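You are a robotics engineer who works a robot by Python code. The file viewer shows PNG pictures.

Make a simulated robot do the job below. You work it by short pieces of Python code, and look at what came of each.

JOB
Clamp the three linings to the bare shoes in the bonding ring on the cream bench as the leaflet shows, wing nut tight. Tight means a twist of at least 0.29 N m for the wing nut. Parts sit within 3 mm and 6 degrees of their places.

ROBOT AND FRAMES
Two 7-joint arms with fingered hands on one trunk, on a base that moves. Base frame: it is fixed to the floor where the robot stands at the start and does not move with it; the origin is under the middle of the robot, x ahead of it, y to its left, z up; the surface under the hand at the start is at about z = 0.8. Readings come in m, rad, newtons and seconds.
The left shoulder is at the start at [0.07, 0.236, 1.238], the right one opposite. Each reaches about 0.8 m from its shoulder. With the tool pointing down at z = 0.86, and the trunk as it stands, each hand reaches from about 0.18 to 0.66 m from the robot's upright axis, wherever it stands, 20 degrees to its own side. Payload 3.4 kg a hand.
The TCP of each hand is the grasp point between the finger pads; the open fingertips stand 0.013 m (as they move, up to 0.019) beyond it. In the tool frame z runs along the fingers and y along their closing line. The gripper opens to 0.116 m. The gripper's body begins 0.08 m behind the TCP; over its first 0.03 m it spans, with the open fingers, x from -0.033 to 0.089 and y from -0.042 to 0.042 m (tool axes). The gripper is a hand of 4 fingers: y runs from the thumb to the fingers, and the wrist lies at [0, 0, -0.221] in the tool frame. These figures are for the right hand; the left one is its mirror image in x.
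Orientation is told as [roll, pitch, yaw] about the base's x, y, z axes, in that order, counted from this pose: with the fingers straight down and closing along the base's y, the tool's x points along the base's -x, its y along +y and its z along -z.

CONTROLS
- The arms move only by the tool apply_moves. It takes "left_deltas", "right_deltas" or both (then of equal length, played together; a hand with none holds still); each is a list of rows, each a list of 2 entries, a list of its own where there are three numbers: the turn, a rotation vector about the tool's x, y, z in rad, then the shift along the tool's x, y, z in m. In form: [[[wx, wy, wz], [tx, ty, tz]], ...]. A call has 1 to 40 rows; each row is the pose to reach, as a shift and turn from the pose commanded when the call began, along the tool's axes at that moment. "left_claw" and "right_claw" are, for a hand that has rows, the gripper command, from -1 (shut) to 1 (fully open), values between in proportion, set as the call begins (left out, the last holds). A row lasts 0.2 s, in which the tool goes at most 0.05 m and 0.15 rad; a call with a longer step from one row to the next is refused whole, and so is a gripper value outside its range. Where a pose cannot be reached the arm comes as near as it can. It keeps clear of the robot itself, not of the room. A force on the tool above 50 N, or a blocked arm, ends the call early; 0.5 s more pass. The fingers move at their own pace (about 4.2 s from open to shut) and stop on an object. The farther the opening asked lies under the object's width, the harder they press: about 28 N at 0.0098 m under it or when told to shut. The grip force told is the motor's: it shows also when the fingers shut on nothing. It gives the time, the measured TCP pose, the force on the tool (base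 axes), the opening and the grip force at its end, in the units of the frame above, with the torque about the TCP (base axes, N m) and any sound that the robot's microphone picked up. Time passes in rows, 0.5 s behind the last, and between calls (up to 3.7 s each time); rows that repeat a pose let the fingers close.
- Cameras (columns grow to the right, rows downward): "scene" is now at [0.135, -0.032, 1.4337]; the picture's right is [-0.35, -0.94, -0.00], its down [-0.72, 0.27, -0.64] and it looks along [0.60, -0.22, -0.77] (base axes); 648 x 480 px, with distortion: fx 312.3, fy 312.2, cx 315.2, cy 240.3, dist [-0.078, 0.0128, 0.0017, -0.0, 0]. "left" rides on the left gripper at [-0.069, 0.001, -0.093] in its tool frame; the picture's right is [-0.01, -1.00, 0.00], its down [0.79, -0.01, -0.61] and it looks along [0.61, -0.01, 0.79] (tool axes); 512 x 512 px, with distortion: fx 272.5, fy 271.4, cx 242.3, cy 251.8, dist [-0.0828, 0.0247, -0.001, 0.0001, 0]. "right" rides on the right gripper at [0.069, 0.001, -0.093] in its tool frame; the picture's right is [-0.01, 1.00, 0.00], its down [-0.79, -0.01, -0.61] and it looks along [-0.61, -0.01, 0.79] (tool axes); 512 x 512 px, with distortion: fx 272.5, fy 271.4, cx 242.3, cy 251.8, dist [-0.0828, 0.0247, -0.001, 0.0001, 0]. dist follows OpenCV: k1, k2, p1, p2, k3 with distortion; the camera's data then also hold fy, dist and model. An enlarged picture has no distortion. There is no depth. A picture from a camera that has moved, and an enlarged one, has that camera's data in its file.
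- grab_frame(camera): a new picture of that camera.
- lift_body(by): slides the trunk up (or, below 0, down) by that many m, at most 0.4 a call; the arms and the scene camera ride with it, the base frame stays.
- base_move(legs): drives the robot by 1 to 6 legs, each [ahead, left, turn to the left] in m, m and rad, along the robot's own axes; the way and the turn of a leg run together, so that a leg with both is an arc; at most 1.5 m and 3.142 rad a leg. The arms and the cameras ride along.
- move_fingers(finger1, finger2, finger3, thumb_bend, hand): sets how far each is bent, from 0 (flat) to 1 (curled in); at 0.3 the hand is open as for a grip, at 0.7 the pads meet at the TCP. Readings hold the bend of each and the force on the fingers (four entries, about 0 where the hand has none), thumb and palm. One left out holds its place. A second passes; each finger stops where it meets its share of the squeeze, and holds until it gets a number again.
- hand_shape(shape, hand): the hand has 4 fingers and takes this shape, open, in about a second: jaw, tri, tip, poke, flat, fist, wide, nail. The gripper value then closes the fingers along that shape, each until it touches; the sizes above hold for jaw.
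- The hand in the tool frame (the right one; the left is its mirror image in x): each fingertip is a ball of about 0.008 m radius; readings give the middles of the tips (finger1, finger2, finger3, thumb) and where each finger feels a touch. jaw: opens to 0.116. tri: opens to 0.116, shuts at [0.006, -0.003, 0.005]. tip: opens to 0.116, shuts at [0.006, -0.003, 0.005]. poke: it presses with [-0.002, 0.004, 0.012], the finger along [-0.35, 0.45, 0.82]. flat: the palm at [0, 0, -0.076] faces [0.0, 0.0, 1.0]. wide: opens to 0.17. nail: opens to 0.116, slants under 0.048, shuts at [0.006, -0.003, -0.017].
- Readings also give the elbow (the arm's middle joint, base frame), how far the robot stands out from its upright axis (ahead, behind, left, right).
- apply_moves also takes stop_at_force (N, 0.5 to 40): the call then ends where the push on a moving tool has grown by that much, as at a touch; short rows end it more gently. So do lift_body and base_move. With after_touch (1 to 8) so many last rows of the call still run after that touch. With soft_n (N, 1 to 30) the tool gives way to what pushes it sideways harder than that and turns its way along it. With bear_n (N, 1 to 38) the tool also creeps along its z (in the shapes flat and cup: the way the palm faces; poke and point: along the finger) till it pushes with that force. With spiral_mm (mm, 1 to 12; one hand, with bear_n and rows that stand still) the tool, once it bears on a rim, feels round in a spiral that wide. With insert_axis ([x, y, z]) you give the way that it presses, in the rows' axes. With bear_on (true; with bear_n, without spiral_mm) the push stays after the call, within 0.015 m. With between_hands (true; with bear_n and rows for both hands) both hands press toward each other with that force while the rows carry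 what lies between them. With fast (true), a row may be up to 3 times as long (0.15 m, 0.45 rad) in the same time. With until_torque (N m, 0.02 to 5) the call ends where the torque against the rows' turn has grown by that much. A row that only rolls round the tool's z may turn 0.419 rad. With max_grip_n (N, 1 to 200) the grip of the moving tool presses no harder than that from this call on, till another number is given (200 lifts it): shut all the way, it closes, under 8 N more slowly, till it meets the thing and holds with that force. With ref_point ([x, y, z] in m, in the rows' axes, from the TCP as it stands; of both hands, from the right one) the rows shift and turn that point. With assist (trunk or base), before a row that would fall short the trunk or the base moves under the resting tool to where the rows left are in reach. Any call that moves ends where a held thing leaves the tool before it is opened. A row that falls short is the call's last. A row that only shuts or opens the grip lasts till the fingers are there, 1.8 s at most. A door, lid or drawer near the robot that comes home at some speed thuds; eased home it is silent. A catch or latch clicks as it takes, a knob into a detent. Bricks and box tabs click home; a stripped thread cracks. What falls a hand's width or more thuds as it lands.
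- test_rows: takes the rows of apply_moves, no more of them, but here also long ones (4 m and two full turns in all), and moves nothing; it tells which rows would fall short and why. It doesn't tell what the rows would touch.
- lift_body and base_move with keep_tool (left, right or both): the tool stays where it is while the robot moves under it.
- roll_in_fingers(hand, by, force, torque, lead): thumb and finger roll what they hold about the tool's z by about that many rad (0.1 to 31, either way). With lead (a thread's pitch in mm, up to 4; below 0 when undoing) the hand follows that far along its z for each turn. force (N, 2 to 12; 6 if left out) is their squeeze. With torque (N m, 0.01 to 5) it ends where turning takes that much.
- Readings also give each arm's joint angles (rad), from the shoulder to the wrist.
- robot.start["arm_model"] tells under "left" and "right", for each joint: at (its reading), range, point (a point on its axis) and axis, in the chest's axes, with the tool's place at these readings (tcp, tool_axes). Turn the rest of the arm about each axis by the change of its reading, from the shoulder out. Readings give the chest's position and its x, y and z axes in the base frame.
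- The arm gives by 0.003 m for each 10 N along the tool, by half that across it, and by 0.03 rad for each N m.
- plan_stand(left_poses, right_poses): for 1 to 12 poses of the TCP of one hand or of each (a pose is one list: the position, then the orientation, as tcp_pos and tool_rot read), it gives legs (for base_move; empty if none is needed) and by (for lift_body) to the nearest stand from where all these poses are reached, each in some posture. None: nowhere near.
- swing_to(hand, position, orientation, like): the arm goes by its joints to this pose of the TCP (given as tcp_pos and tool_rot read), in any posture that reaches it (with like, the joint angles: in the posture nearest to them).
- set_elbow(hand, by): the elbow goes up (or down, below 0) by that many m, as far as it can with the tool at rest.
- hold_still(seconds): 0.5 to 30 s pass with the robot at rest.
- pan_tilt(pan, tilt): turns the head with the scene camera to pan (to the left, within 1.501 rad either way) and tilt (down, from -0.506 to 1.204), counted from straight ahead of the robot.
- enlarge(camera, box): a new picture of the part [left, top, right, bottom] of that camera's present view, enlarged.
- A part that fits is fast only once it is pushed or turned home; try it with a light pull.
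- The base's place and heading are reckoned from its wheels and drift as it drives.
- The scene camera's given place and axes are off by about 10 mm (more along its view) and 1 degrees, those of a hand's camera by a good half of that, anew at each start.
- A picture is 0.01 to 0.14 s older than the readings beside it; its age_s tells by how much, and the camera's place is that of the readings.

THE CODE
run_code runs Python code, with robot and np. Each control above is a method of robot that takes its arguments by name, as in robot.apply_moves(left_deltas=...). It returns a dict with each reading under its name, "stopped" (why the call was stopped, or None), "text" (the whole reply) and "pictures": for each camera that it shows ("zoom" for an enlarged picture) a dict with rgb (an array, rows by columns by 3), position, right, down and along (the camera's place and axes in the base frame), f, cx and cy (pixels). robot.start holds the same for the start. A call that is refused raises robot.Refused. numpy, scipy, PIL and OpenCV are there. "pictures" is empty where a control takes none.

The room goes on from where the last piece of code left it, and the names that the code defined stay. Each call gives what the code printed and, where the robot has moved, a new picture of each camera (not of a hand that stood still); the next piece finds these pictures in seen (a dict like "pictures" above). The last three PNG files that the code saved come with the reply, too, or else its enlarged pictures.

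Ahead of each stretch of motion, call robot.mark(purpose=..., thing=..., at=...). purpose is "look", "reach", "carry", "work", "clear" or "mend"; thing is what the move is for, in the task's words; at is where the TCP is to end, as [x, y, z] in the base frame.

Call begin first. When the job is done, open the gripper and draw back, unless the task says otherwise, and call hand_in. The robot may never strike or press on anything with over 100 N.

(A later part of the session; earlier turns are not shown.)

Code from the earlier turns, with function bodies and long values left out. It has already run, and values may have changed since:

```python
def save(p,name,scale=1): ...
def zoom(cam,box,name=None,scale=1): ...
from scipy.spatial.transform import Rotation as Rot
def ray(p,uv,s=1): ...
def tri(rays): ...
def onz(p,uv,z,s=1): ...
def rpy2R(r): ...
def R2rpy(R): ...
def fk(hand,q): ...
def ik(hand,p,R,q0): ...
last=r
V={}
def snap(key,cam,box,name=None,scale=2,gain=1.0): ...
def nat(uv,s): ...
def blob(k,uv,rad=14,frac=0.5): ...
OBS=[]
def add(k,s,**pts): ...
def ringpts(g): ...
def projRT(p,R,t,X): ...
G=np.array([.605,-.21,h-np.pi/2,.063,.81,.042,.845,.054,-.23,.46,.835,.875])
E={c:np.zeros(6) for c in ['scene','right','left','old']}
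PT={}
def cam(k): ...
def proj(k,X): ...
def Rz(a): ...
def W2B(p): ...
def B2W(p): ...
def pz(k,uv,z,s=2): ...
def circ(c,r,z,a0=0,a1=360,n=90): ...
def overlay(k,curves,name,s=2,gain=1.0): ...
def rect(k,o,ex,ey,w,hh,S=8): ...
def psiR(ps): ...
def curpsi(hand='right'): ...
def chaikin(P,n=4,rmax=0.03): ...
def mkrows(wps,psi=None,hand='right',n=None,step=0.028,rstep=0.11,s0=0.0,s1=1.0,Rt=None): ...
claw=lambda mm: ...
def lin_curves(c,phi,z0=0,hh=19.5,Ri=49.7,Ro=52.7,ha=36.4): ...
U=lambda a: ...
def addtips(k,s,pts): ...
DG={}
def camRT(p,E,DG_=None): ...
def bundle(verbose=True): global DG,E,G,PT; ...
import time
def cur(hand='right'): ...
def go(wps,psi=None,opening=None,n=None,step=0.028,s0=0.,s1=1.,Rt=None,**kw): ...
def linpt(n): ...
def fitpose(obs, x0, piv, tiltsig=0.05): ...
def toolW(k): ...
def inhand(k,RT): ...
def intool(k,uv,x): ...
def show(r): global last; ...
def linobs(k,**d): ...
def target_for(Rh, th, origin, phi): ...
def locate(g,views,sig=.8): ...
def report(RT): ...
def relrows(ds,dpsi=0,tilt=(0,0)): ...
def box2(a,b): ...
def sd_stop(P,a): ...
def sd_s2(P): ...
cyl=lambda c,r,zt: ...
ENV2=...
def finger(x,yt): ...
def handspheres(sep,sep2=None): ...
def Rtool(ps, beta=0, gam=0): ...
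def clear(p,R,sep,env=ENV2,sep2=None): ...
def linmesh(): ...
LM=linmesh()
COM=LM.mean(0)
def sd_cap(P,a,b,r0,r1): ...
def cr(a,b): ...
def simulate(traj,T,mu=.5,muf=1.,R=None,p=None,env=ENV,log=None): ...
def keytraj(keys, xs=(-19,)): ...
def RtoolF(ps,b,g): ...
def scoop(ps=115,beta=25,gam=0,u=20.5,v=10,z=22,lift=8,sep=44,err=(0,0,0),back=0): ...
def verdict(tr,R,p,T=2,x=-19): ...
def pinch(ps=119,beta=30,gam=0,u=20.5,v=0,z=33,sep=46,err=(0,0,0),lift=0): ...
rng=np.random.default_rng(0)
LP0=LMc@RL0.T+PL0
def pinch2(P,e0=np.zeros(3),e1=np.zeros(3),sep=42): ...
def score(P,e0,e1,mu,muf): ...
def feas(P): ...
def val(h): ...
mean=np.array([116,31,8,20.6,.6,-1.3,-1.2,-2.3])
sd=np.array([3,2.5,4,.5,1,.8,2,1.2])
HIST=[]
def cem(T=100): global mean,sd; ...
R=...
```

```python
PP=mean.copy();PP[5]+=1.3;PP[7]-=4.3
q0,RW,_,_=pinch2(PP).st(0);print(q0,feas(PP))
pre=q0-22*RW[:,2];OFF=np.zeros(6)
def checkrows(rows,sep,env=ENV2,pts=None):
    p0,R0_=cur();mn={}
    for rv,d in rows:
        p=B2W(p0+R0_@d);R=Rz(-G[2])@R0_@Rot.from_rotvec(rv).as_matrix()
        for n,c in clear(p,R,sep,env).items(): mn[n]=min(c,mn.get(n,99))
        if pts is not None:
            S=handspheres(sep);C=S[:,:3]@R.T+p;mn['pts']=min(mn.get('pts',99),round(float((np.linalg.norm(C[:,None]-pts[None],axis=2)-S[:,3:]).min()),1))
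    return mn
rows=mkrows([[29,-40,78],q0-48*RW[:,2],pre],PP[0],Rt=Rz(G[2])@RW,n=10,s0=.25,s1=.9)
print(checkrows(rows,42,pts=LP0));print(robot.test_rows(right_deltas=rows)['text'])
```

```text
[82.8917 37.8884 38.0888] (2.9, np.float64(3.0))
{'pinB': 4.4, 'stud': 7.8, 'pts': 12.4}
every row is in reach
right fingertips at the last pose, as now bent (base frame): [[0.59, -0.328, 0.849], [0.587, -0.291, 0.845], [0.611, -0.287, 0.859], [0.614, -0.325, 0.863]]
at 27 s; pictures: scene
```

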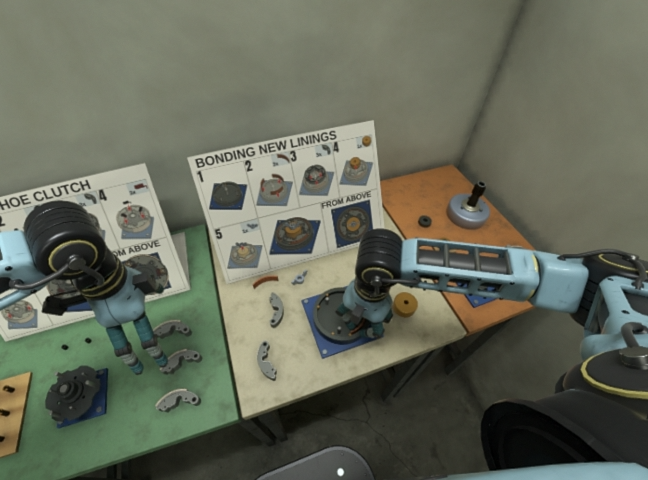

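```python
robot.mark(purpose='mend',thing='first lining',at=W2B(q0).tolist())
show(robot.apply_moves(right_deltas=rows,right_claw=claw(26)));print(pre,np.degrees(Rot.from_matrix(cur()[1].T@Rz(G[2])@RW).as_rotvec()))
snap('r11a','right',[110,150,390,430],'a.png',gain=1.4);snap('s11a','scene',[298,266,398,362],'b.png');snap('l11a','left',[170,318,300,448],'c.png',gain=1.5);
```

```text
stopped: None | t 29.6 | tcpW [88.  27.  57.9] rot [-0.521, 0.111] psi 115.6
contact_force: [0.6, -0.5, -0.2] | wrist_torque: [-0.02, 0.01, 0.0] | opening: 0.0258 | grasp_force: 0.0 | bend: [0.61, 0.61, 0.61, 0.61] | finger forces: [0.0, 0.0, 0.0, 0.1, 0.0, 0.0] | fingertips: [[0.019, 0.0214, 0.0049], [-0.0185, 0.0204, 0.0052], [-0.0189, -0.0204, 0.006], [0.0188, -0.021, 0.0045]] | joint angles: [0.365, 1.388, -0.998, 2.199, -2.538, 0.794, 0.639]
[85.5928 27.0058 57.0169] [0.0965 0.3961 0.1902]
at 30 s; pictures: scene, right, a.png, b.png, c.png
```

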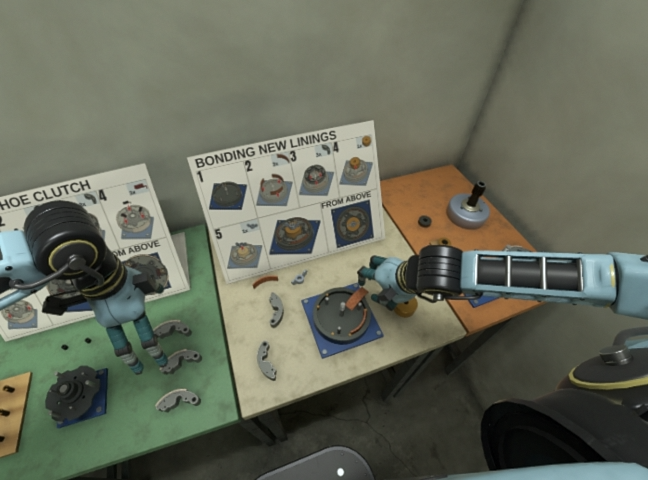

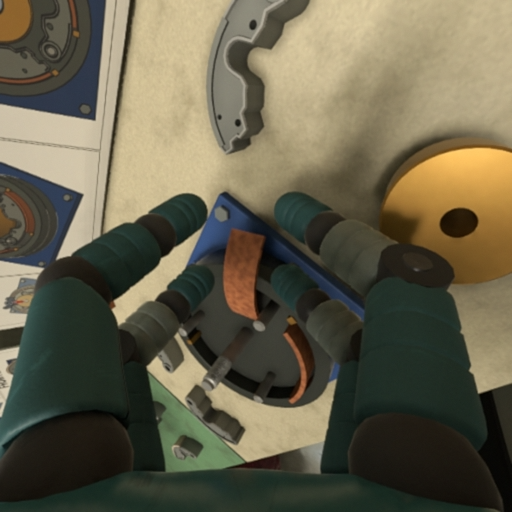

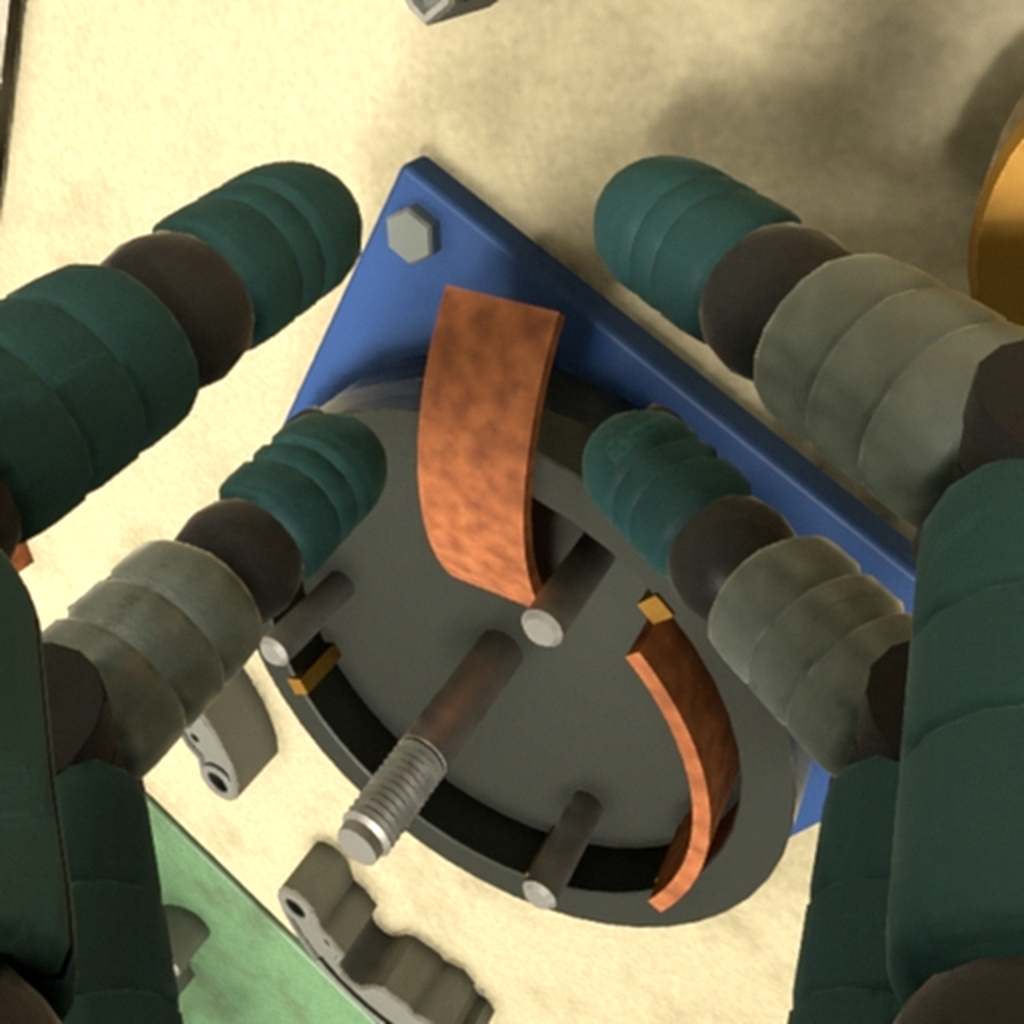

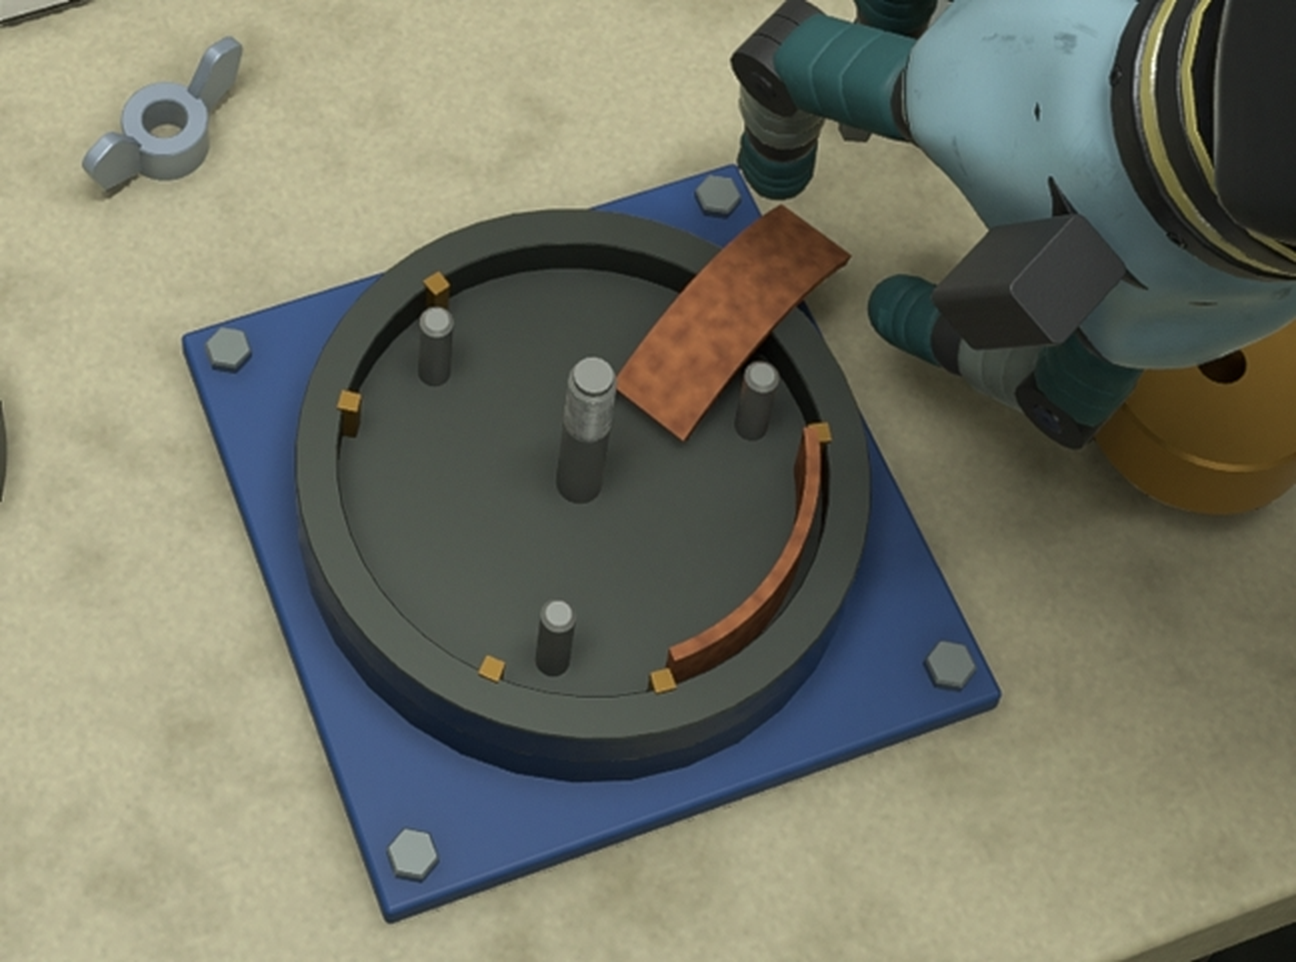

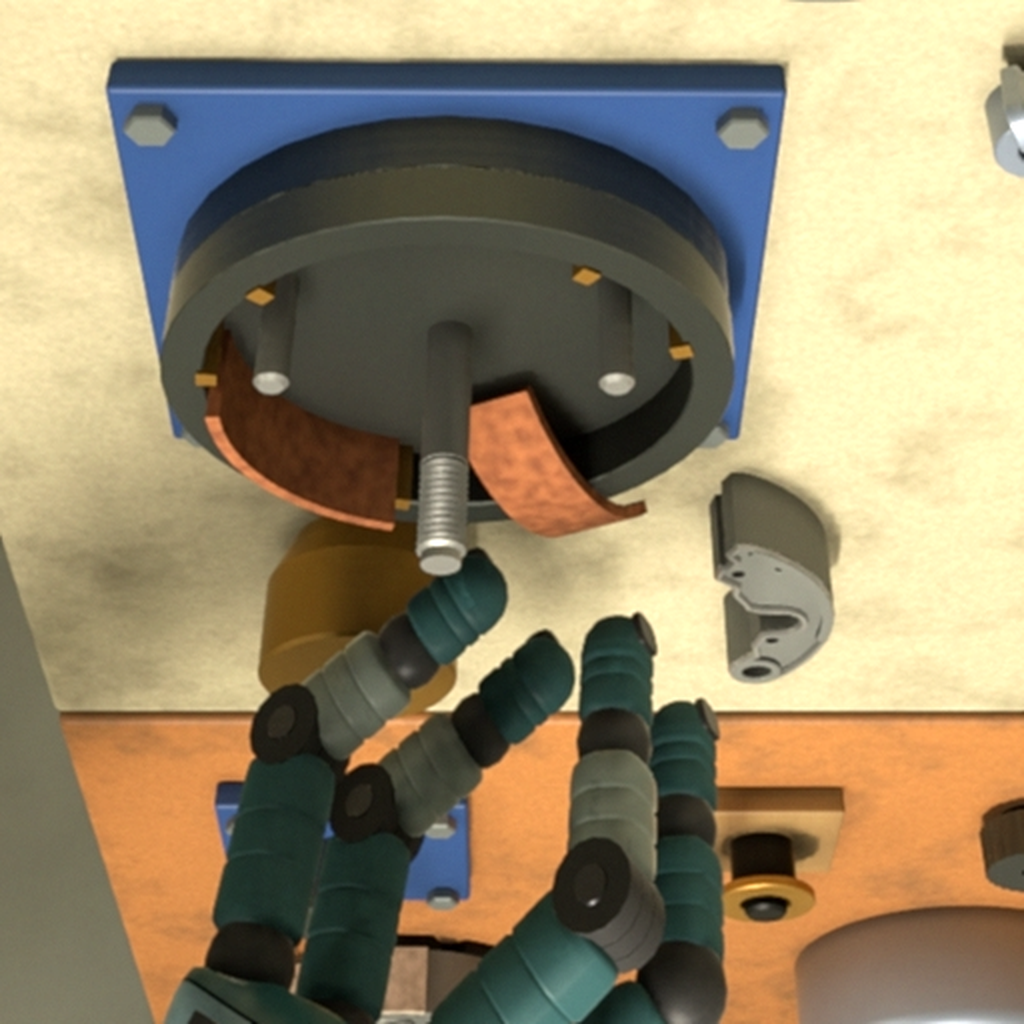

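```python
add('r11a',2,bBR=(409,235),s1=(657,611),pB=(541,630),pA=(272,654),stud=(358,846),pC=(538,895),s4=(299,688),X3=(447,287),X4=(560,313),sh2h=(216,780),sh1h=(295,907))
add('s11a',2,bBL=(228,347),bBR=(717,192),bFL=(413,853),bFR=(950,663),pA=(436,321),pB=(762,376),pC=(558,614),stud=(594,375),s3=(436,284),s4=(349,401),s5=(492,668),s6=(663,680))
add('l11a',2,bFL=(151,131),bBL=(743,133),pC=(271,384),pA=(617,385),stud=(440,563),s5=(260,296),s6=(206,379),s4=(586,275),s3=(681,352))
locate('r11',['r11a']);locate('s11',['s11a'],.5);locate('l11',['l11a'],.5)
bundle(False);print(G,E['right']*1000,DG['r11']*1000)
OFF=DG['r11'].copy()
def tipcurves(k):
    p,R=cur();o=[]
    for ft in last['right_fingertips']:
        c=B2W(p+R@ft);d=c-B2W(cam(k)['position']);d/=np.linalg.norm(d);a=np.cross(d,[0,0,1.]);a/=np.linalg.norm(a);b=np.cross(d,a);t=np.linspace(0,6.28,30)[:,None];o.append(c+8*(a*np.cos(t)+b*np.sin(t)))
    return o
overlay('s11a',tipcurves('s11a'),'a.png');overlay('l11a',tipcurves('l11a'),'b.png',gain=1.5);overlay('r11a',tipcurves('r11a')+[LP0[(LM[:,2]<.1)|(LM[:,2]>19.7)]],'c.png',gain=1.3)
print(B2W(cur()[0]),[B2W(PT[n]).round(1) for n in ['X1','X2','X3','X4']])
```

```text
r11 [ 1.2  2.3  1.3  2.3 -0.2  0.3] res [ 0.8 -0.   0.5 -0.6 -0.6 -0.  -0.6  0.6 -0.1 -0.1  0.1  0.5  0.3 -0.6  0.3 -0.2 -0.9  0.4  0.4  0.6 -0.2 -0.5]
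s11 [ 0.3  1.6 -0.9  0.8 -0.1  0.3] res [ 0.   0.2  0.3  0.3 -0.   0.1 -0.  -0.1  0.   0.3 -0.   0.  -0.   0.  -0.1 -0.2 -0.1 -0.2 -0.1 -0.2 -0.  -0.1 -0.  -0.1]
l11 [-2.6 -1.   0.5  0.   0.3 -0. ] res [ 0.1 -0.4 -0.2 -0.4  0.3  1.2  0.   1.3 -0.2 -0.3 -0.  -0.4  0.1 -0.3 -0.1 -0.4 -0.1 -0.3]
[ 0.6022 -0.2174 -1.9401  0.0612  0.8137  0.0411  0.8456  0.052  -0.2311  0.4581  0.835   0.872 ] [ 5.6917 -1.2896  1.5795 -0.1558 -1.8955 -0.6725] [ 0.093   1.34    0.514   1.7529 -0.3049  0.277 ]
[87.5413 28.9039 58.177 ] [array([24. , -0.7, 27.7]), array([14.9, 16.3, 27.5]), array([68.9, 46.3, 27.7]), array([78.4, 28.9, 27.4])]
at 30 s; pictures: a.png, b.png, c.png
```

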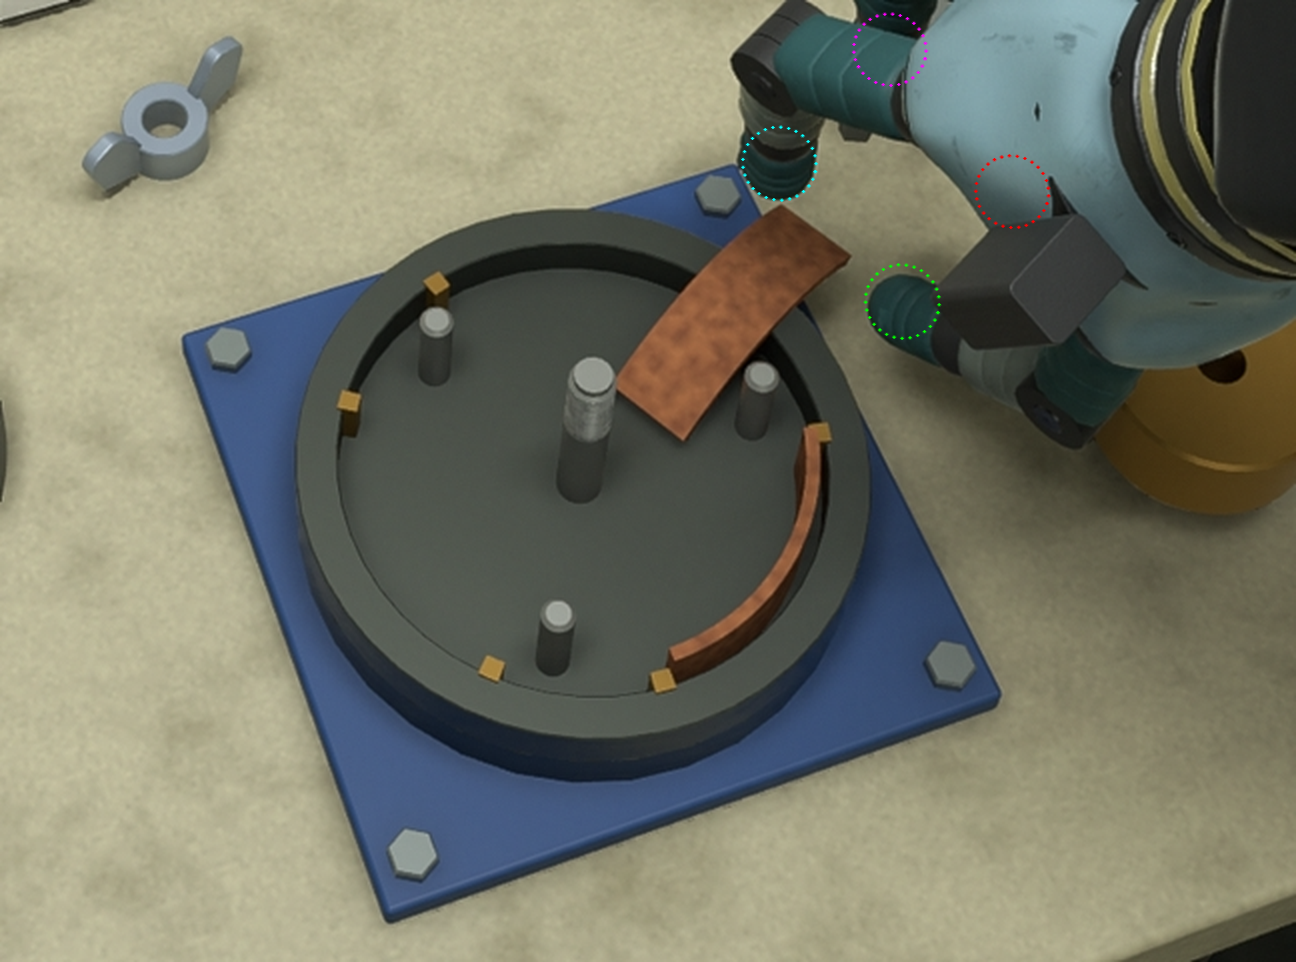

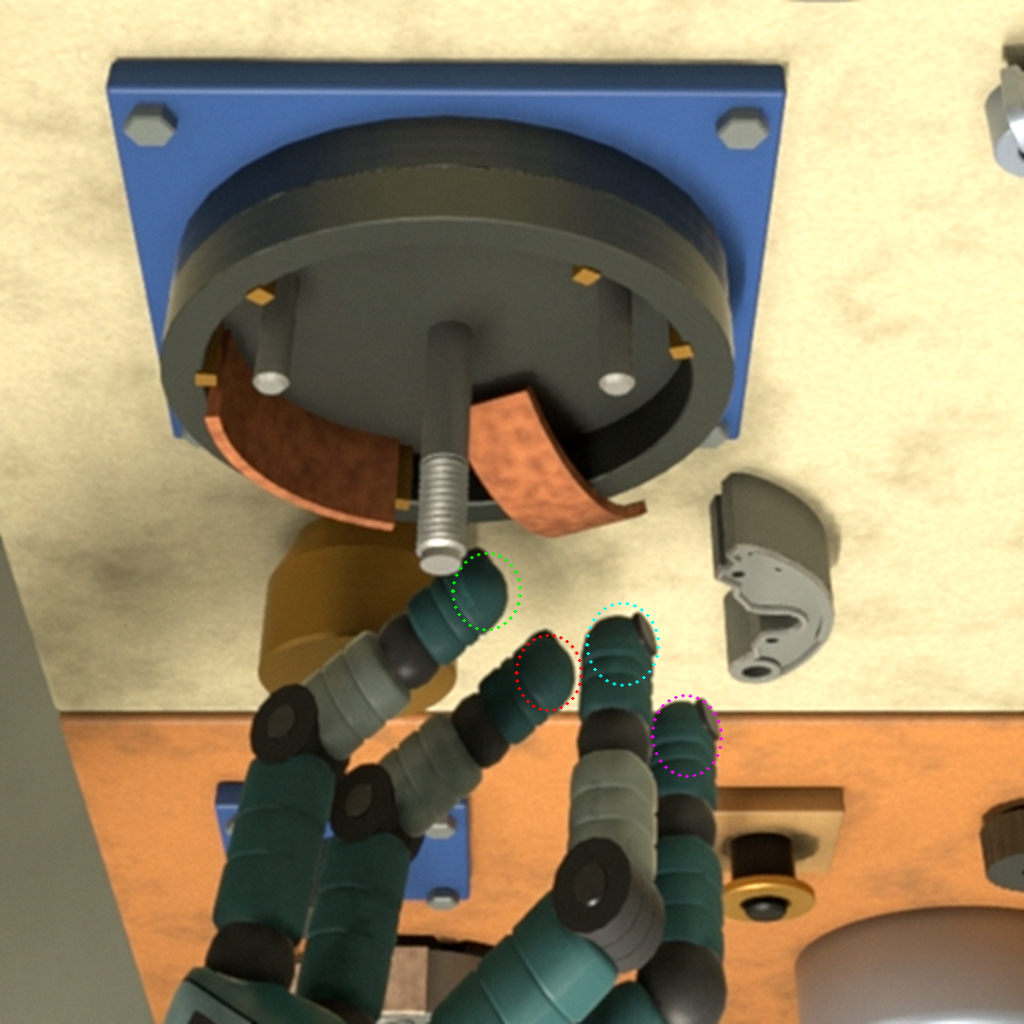

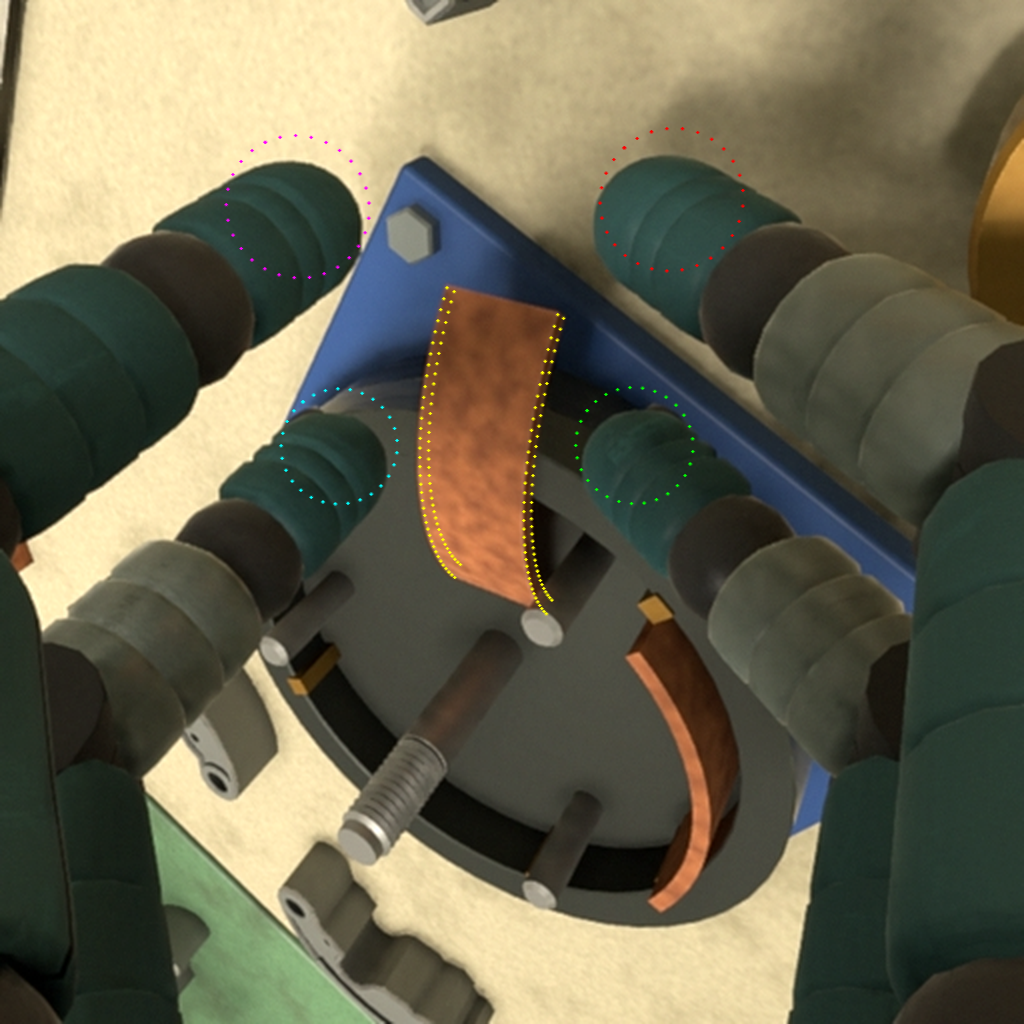

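```python
for k in ['r_ring','r1a','r2a','r3a','r4a','r5a','r6a','r7a','r8a','r9a','r10a','r11a']:
    R=rpy2R(V[k]['rot']);camRT(V[k],E);print(k,(R.T@(V[k]['position']-V[k]['tcp'])*1000).round(1),np.degrees(Rot.from_matrix(R.T@V[k]['Rn']).as_rotvec()).round(2))
```

```text
r_ring [ 68.4   1.4 -93. ] [-29.23 -29.46  87.05]
r1a [ 69.5   0.8 -91.7] [-29.19 -29.58  86.97]
r2a [ 69.3   1.9 -91.6] [-29.3  -29.42  87.04]
r3a [ 68.6   1.1 -90.5] [-29.3  -29.42  87.19]
r4a [ 68.6   0.8 -92.9] [-29.09 -29.65  86.94]
r5a [ 66.6   1.4 -92.9] [-29.18 -29.36  86.99]
r6a [ 68.9   1.4 -91.6] [-29.1  -29.38  86.96]
r7a [ 68.3   1.4 -91.2] [-29.12 -29.43  86.85]
r8a [ 68.9   0.6 -93. ] [-29.24 -29.46  87.04]
r9a [ 68.4   1.8 -92.9] [-29.07 -29.33  86.91]
r10a [ 68.5  -0.1 -93.9] [-29.3  -29.51  86.87]
r11a [ 67.1   0.8 -93.2] [-29.19 -29.42  87.01]
at 30 s; pictures: none, as the robot has not moved
```

```python
RCT=Rot.from_rotvec(np.radians([-29.19,-29.45,86.98])).as_matrix();PCT=np.array([.0686,.0011,-.0925])
def rigid(z):
    R=rpy2R(z['rot']);z['position']=z['tcp']+R@PCT;z['Rn']=R@RCT;z['right'],z['down'],z['along']=z['Rn'].T
for k in ['o_r1','o_r2']: V[k]['tcp']=np.array(robot.start['right_tcp_pos']);V[k]['rot']=np.array(robot.start['right_tool_rot'])
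for k in V:
    if V[k]['cam']=='right': rigid(V[k])
_snap=snap
def snap(key,cam,box,name=None,scale=2,gain=1.0):
    z=_snap(key,cam,box,name,scale,gain)
    if cam=='right': rigid(z)
addtips('r11a',2,{3:[(361,226),(290,162),(340,181)],0:[(594,222),(664,156),(615,175)],2:[(386,462),(370,427)],1:[(583,458),(599,424)]})
bundle();OFF=DG['r11'].copy()
overlay('s11a',tipcurves('s11a'),'a.png');overlay('l11a',tipcurves('l11a'),'b.png',gain=1.5);print(B2W(cur()[0]),pre)
```

```text
G [ 0.6024 -0.2177 -1.939   0.0612  0.8118  0.0411  0.8437  0.052  -0.2311  0.4581  0.8331  0.8701] tipR 0.007822137745951651
scene [-17.4132  -6.1092   3.3916  11.3295  -8.6237  -5.7962]
right [ 5.0914 -1.5513  0.8783 -0.2889 -3.1065  0.4663]
left [-2.7963 12.0501 -8.7402 -4.4075 -3.2128 -0.7827]
old [-0.7933  0.7067 -2.3208  1.3182  0.0162  0.0477]
l0 [ 1.9 -1.1 -0.7  0.5  0.   0. ]
l1 [ 0.  -0.1  1.1 -0.2 -0.1  0.1]
l11 [-1.2 -0.3  0.1 -0.   0.   0.1]
l4 [-1.  -0.2 -0.4 -0.1 -0.5 -0.4]
l8 [-1.  -0.9  0.1 -0.1  0.   0.1]
ol [-0.3 -1.3  2.2  0.4 -0.2 -0. ]
or [-0.3 -1.5  0.4 -0.3 -0.3  0.2]
r0 [-1.1  1.5 -0.9  0.1 -0.3  0.5]
r1 [ 0.2  2.9  0.3 -0.7  0.3 -0.3]
r11 [-0.3  2.1  0.4  0.8  1.1  0.3]
r4 [ 1.1  2.4  0.6 -0.3  0.4 -0.3]
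r8 [ 2.5 -1.3 -1.   0.2 -0.  -0.4]
s11 [ 0.1  0.6 -0.7  0.2 -0.   0.1]
s4 [ 0.   0.2  0.3 -0.1 -0.1  0.2]
{'l11a': 0.41, 'l1a': 0.27, 'l4a': 0.77, 'l8a': 0.34, 'l_B': 0.82, 'l_L': 0.22, 'l_R': 0.17, 'l_ring': 0.19, 'o_B': 0.51, 'o_L': 0.28, 'o_R': 0.37, 'o_l1': 0.17, 'o_r1': 0.34, 'o_ring': 0.45, 'r11a': 0.41, 'r1a': 0.54, 'r1b': 0.6, 'r1c': 0.37, 'r4a': 0.89, 'r4b': 0.51, 'r4c': 1.44, 'r8a': 0.44, 'r8b': 0.31, 'r_R': 0.3, 'r_ring': 0.23, 's11a': 0.17, 's4a': 0.4, 's4b': 1.01, 's_B': 0.25, 's_R': 0.32, 's_ring': 0.27, 'tips': 0.58}
[86.407  27.1602 58.2143] [85.5928 27.0058 57.0169]
at 30 s; pictures: a.png, b.png
```

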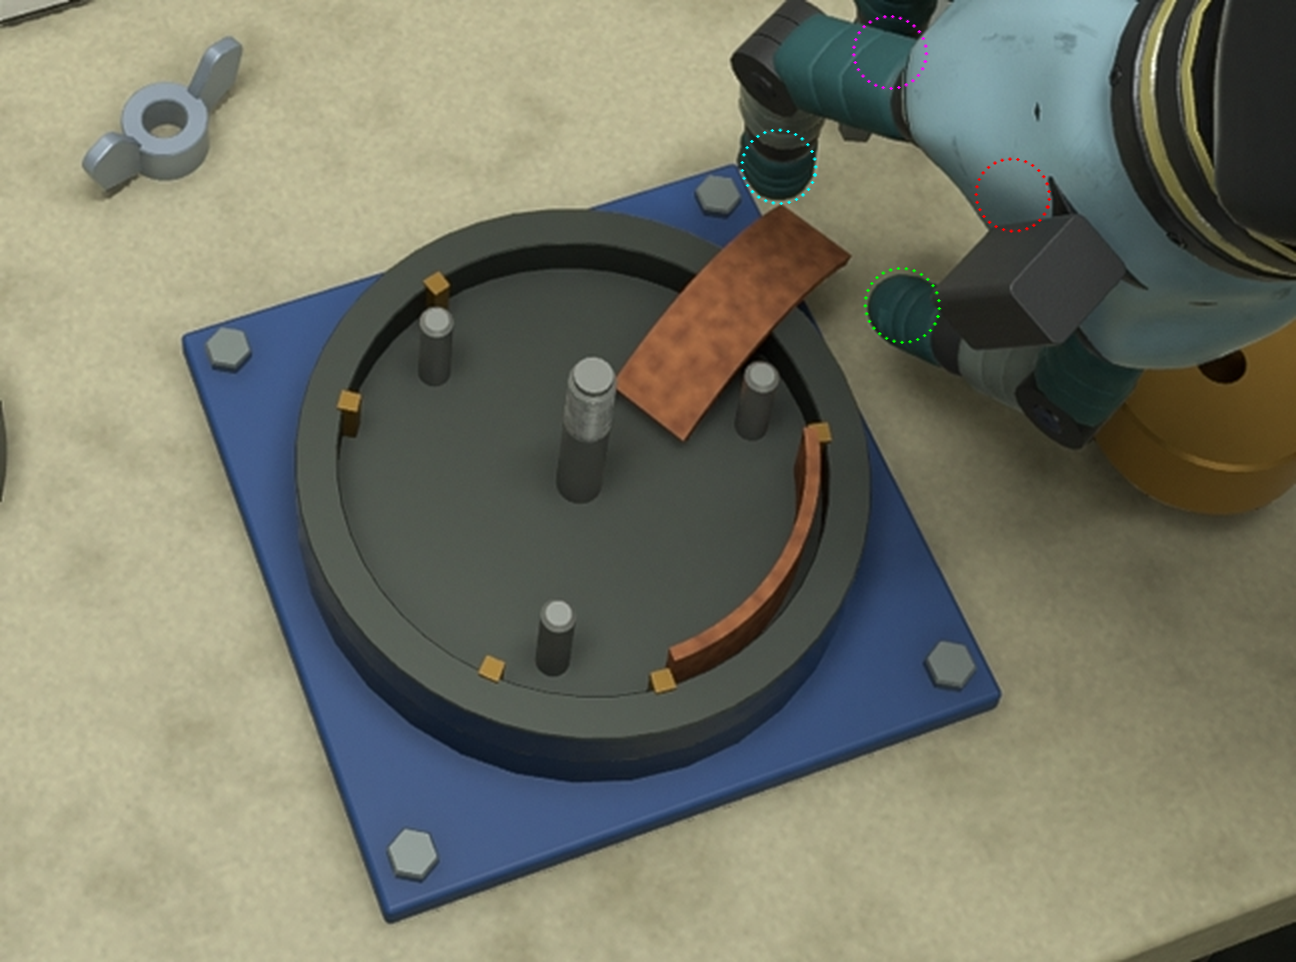

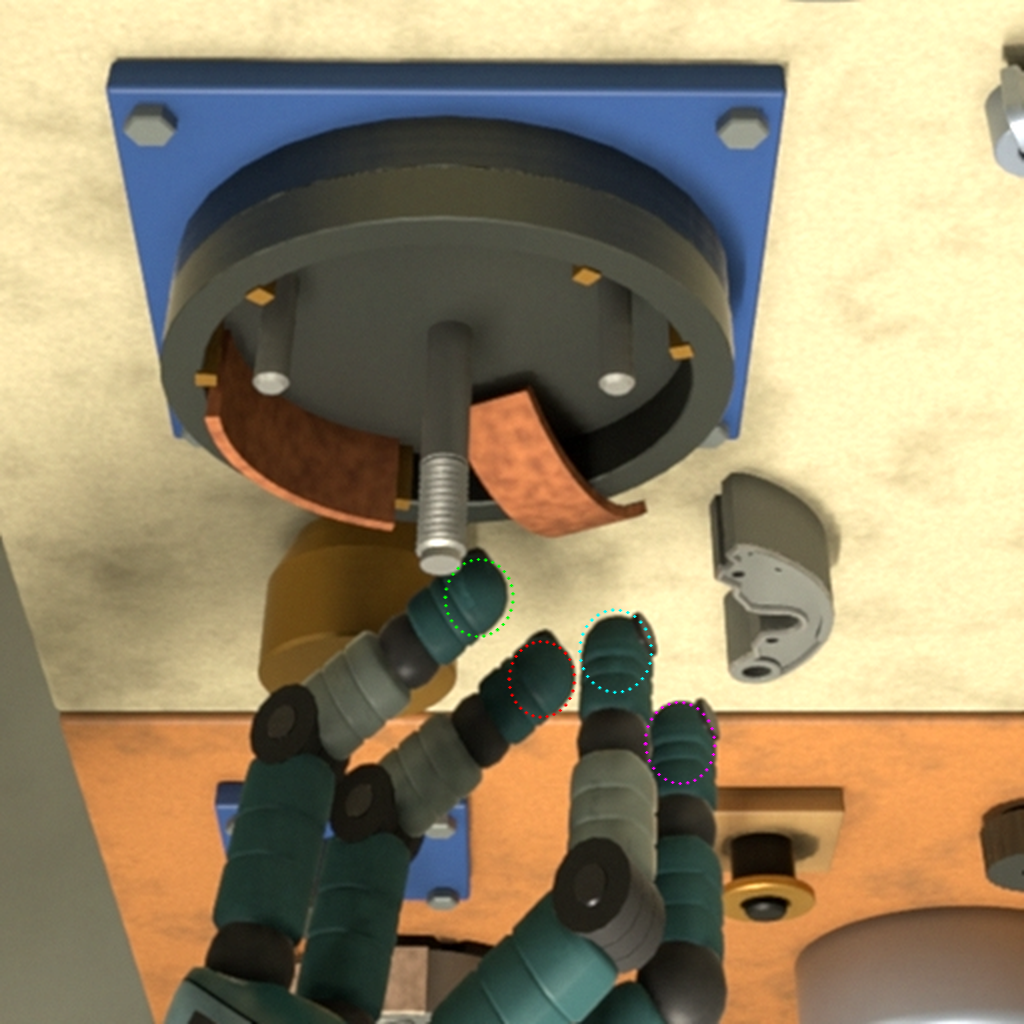

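```python
def W2B(p): return (np.array(p,float)/1000)@Rz(G[2]).T+[G[0],G[1],G[10]-.0353]
def B2W(p): return ((np.array(p,float)-[G[0],G[1],G[10]-.0353])@Rz(G[2]))*1000
def pz(k,uv,z,s=2): return B2W(onz(cam(k),uv,G[10]-.0353+z/1000,s))
print(B2W(cur()[0]),[B2W(PT[n]).round(1) for n in ['X3','X4']])
go([q0-10*RW[:,2],q0],curpsi(),Rt=Rz(G[2])@RW,n=6,stop_at_force=4)
snap('r12a','right',[110,150,390,430],'a.png',gain=1.4);snap('s12a','scene',[318,266,398,342],'b.png');snap('l12a','left',[200,345,300,445],'c.png',gain=1.5);
```

```text
[86.407  27.1602 60.4528] [array([68.9, 46.3, 28. ]), array([78.4, 29. , 27.7])]
stopped: None | t 31.2 | tcpW [81.8 39.2 39.6] rot [-0.524, 0.118] psi 114.9
contact_force: [-0.5, 0.5, -0.5] | wrist_torque: [0.02, 0.01, -0.01] | opening: 0.0258 | grasp_force: 0.0 | bend: [0.61, 0.61, 0.61, 0.61] | finger forces: [0.1, 0.1, 0.0, 0.0, 0.0, 0.0] | fingertips: [[0.019, 0.0214, 0.0049], [-0.0185, 0.0204, 0.0052], [-0.0189, -0.0204, 0.006], [0.0188, -0.021, 0.0045]] | joint angles: [0.356, 1.299, -1.009, 2.115, -2.59, 0.792, 0.634]
true W [80.5 39.6 40. ] aim [82.9 37.9 38.1]
at 31 s; pictures: scene, right, a.png, b.png, c.png
```

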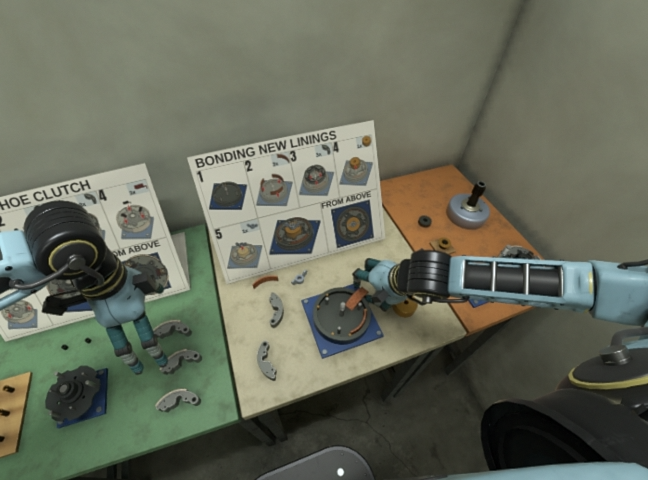

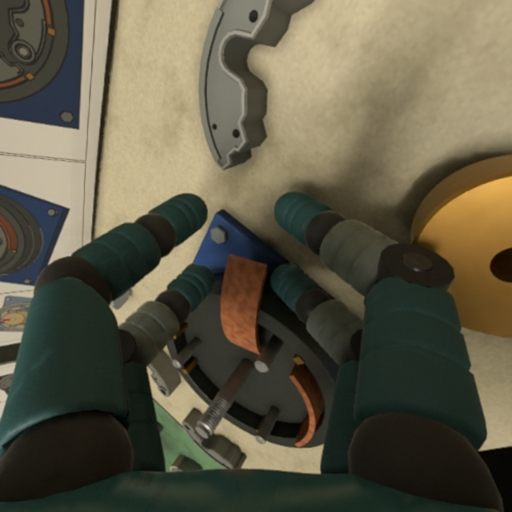

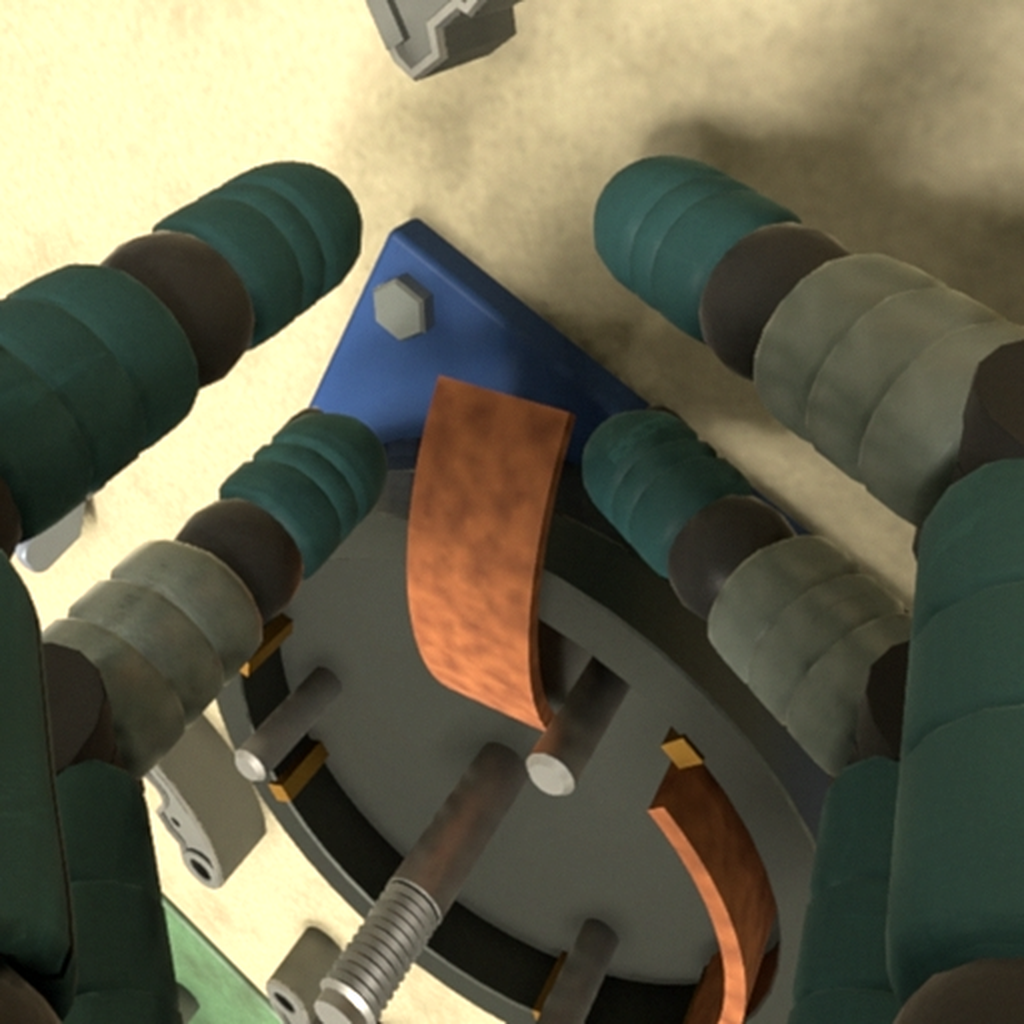

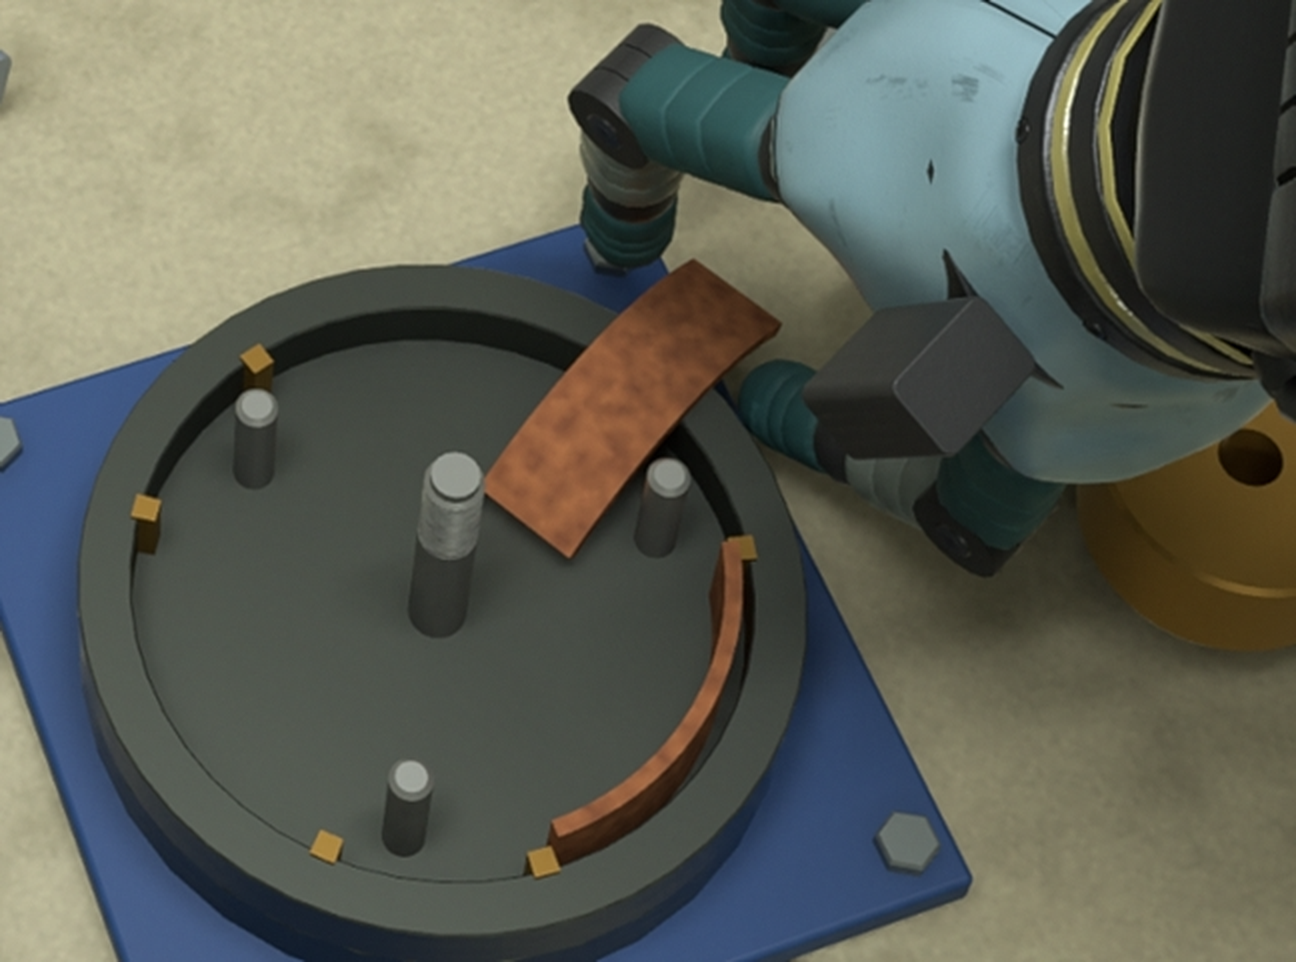

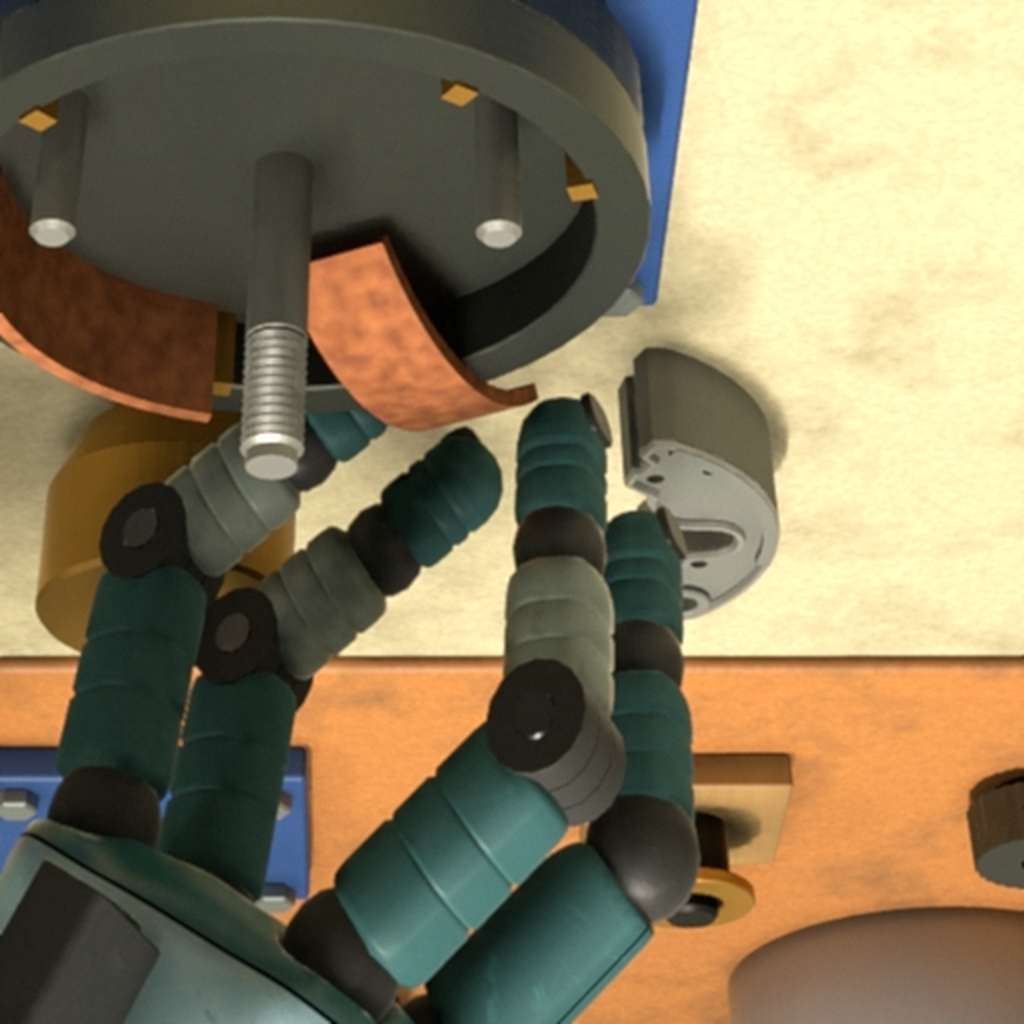

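```python
add('r12a',2,bBR=(400,309),s1=(683,753),pB=(549,775),pA=(249,767),stud=(337,1009),s4=(280,794),X3=(440,376),X4=(572,412),sh2h=(199,866),sh1h=(284,1000))
OFF=locate('r12',['r12a']);pn=B2W(cur()[0]);print(pn,RW.T@(pn-q0),clear(pn,RW,42))
def tryclose(d,mu=.6,muf=1.2,e=np.zeros(3),tm=(0.,1.)):
    o=tuple(PP[:3]);c=pn+RW@e;c1=c+RW@np.array(d,float);sp=lambda t:21-12.7*t
    ks=[(t,c+(c1-c)*np.clip((t-tm[0])/(tm[1]-tm[0]),0,1),o,sp(t),-sp(t)) for t in np.linspace(0,1,11)]
    tr=keytraj(ks+[(1.25,c1+[0,0,14],o,8.3,-8.3)]);R,p,_=simulate(tr,1.3,mu,muf);q,Rt_,_,_=tr.st(2);m=R.T@(Rt_@[-19,0,5]+q-p)+COM;hh=m[2] if R[2,2]>0 else 19.8-m[2]
    return str(round(hh,1)) if abs(np.hypot(m[0],m[1])-51.1)<.6 and abs((Rt_.T@R[:,2])[2])>.9 else '-'
for dx,dy in ((0,0),(1.5,0),(1.5,2.5),(1.5,-2)):
    print(dx,dy,[tryclose([dx,dy,dz]) for dz in (0,-1.5,-3,-4.5,-6,-7.5)])
print('late',[tryclose([1.5,1,dz],tm=(.4,1)) for dz in (0,-1.5,-3,-4.5,-6,-7.5,-9)])
print('later',[tryclose([1.5,1,dz],tm=(.45,.55)) for dz in (0,-1.5,-3,-4.5,-6,-7.5,-9)])
print('early',[tryclose([1.5,1,dz],tm=(0,.5)) for dz in (0,-1.5,-3,-4.5,-6,-7.5,-9)])
```

```text
r12 [-2.1 -3.9  3.8 -1.  -0.8 -0. ] res [ 0.1  0.7 -0.1 -1.7 -0.4 -0.4 -0.  -0.8  0.1  3.1  0.6 -1.6  1.3  0.1 -1.1  0.1  0.3  0.3 -0.5 -0.3]
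[82.8839 38.5808 39.6003] [ 0.46   -1.2793 -0.957 ] {'floor': 6.0, 'wall': 6.0, 'plate': 4.4, 'cone': 4.9}
0 0 ['6.9', '7.9', '9.7', '12.4', '-', '-']
1.5 0 ['8.7', '9.5', '10.8', '-', '-', '-']
1.5 2.5 ['7.4', '8.9', '10.4', '12.8', '-', '-']
1.5 -2 ['8.4', '9.9', '-', '-', '-', '-']
late ['7.8', '8.0', '8.4', '9.2', '9.6', '10.5', '11.7']
later ['8.0', '8.4', '9.6', '-', '-', '-', '-']
early ['8.2', '11.2', '-', '-', '-', '-', '-']
at 31 s; pictures: none, as the robot has not moved
```

```python
OBS[:]=[o for o in OBS if not(o[0]=='r12a' and o[1]=='stud')]
OFF=locate('r12',['r12a']);pn=B2W(cur()[0]);print(pn,RW.T@(pn-q0),clear(pn,RW,42))
V['s12a']['grp']='s11';V['l12a']['grp']='l11'
overlay('s12a',tipcurves('s12a'),'a.png');overlay('l12a',tipcurves('l12a'),'b.png',gain=1.5)
for ez_ in (-1.5,-.7,0,.7,1.5): print(ez_,[tryclose([0,0,dz],e=np.array([0,0,ez_]),tm=(.5,1)) for dz in (0,-2,-4,-6)])
```

```text
r12 [ 0.2 -2.9  3.5 -0.6 -0.2 -0.8] res [-0.4  0.3  0.7 -0.7 -0.   0.7 -0.5  0.   0.4 -1.   0.9 -0.1 -0.9  0.1  0.2  0.6 -0.3  0. ]
[82.2303 38.6764 38.8071] [-0.1782 -1.2333 -0.147 ] {'floor': 5.4, 'wall': 5.4, 'plate': 3.4, 'cone': 4.5}
-1.5 ['7.0', '7.6', '8.2', '9.2']
-0.7 ['3.1', '4.6', '5.6', '7.0']
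0 ['-', '-', '3.7', '5.2']
0.7 ['-', '-', '-', '3.6']
1.5 ['-', '-', '-', '-']
at 31 s; pictures: a.png, b.png
```

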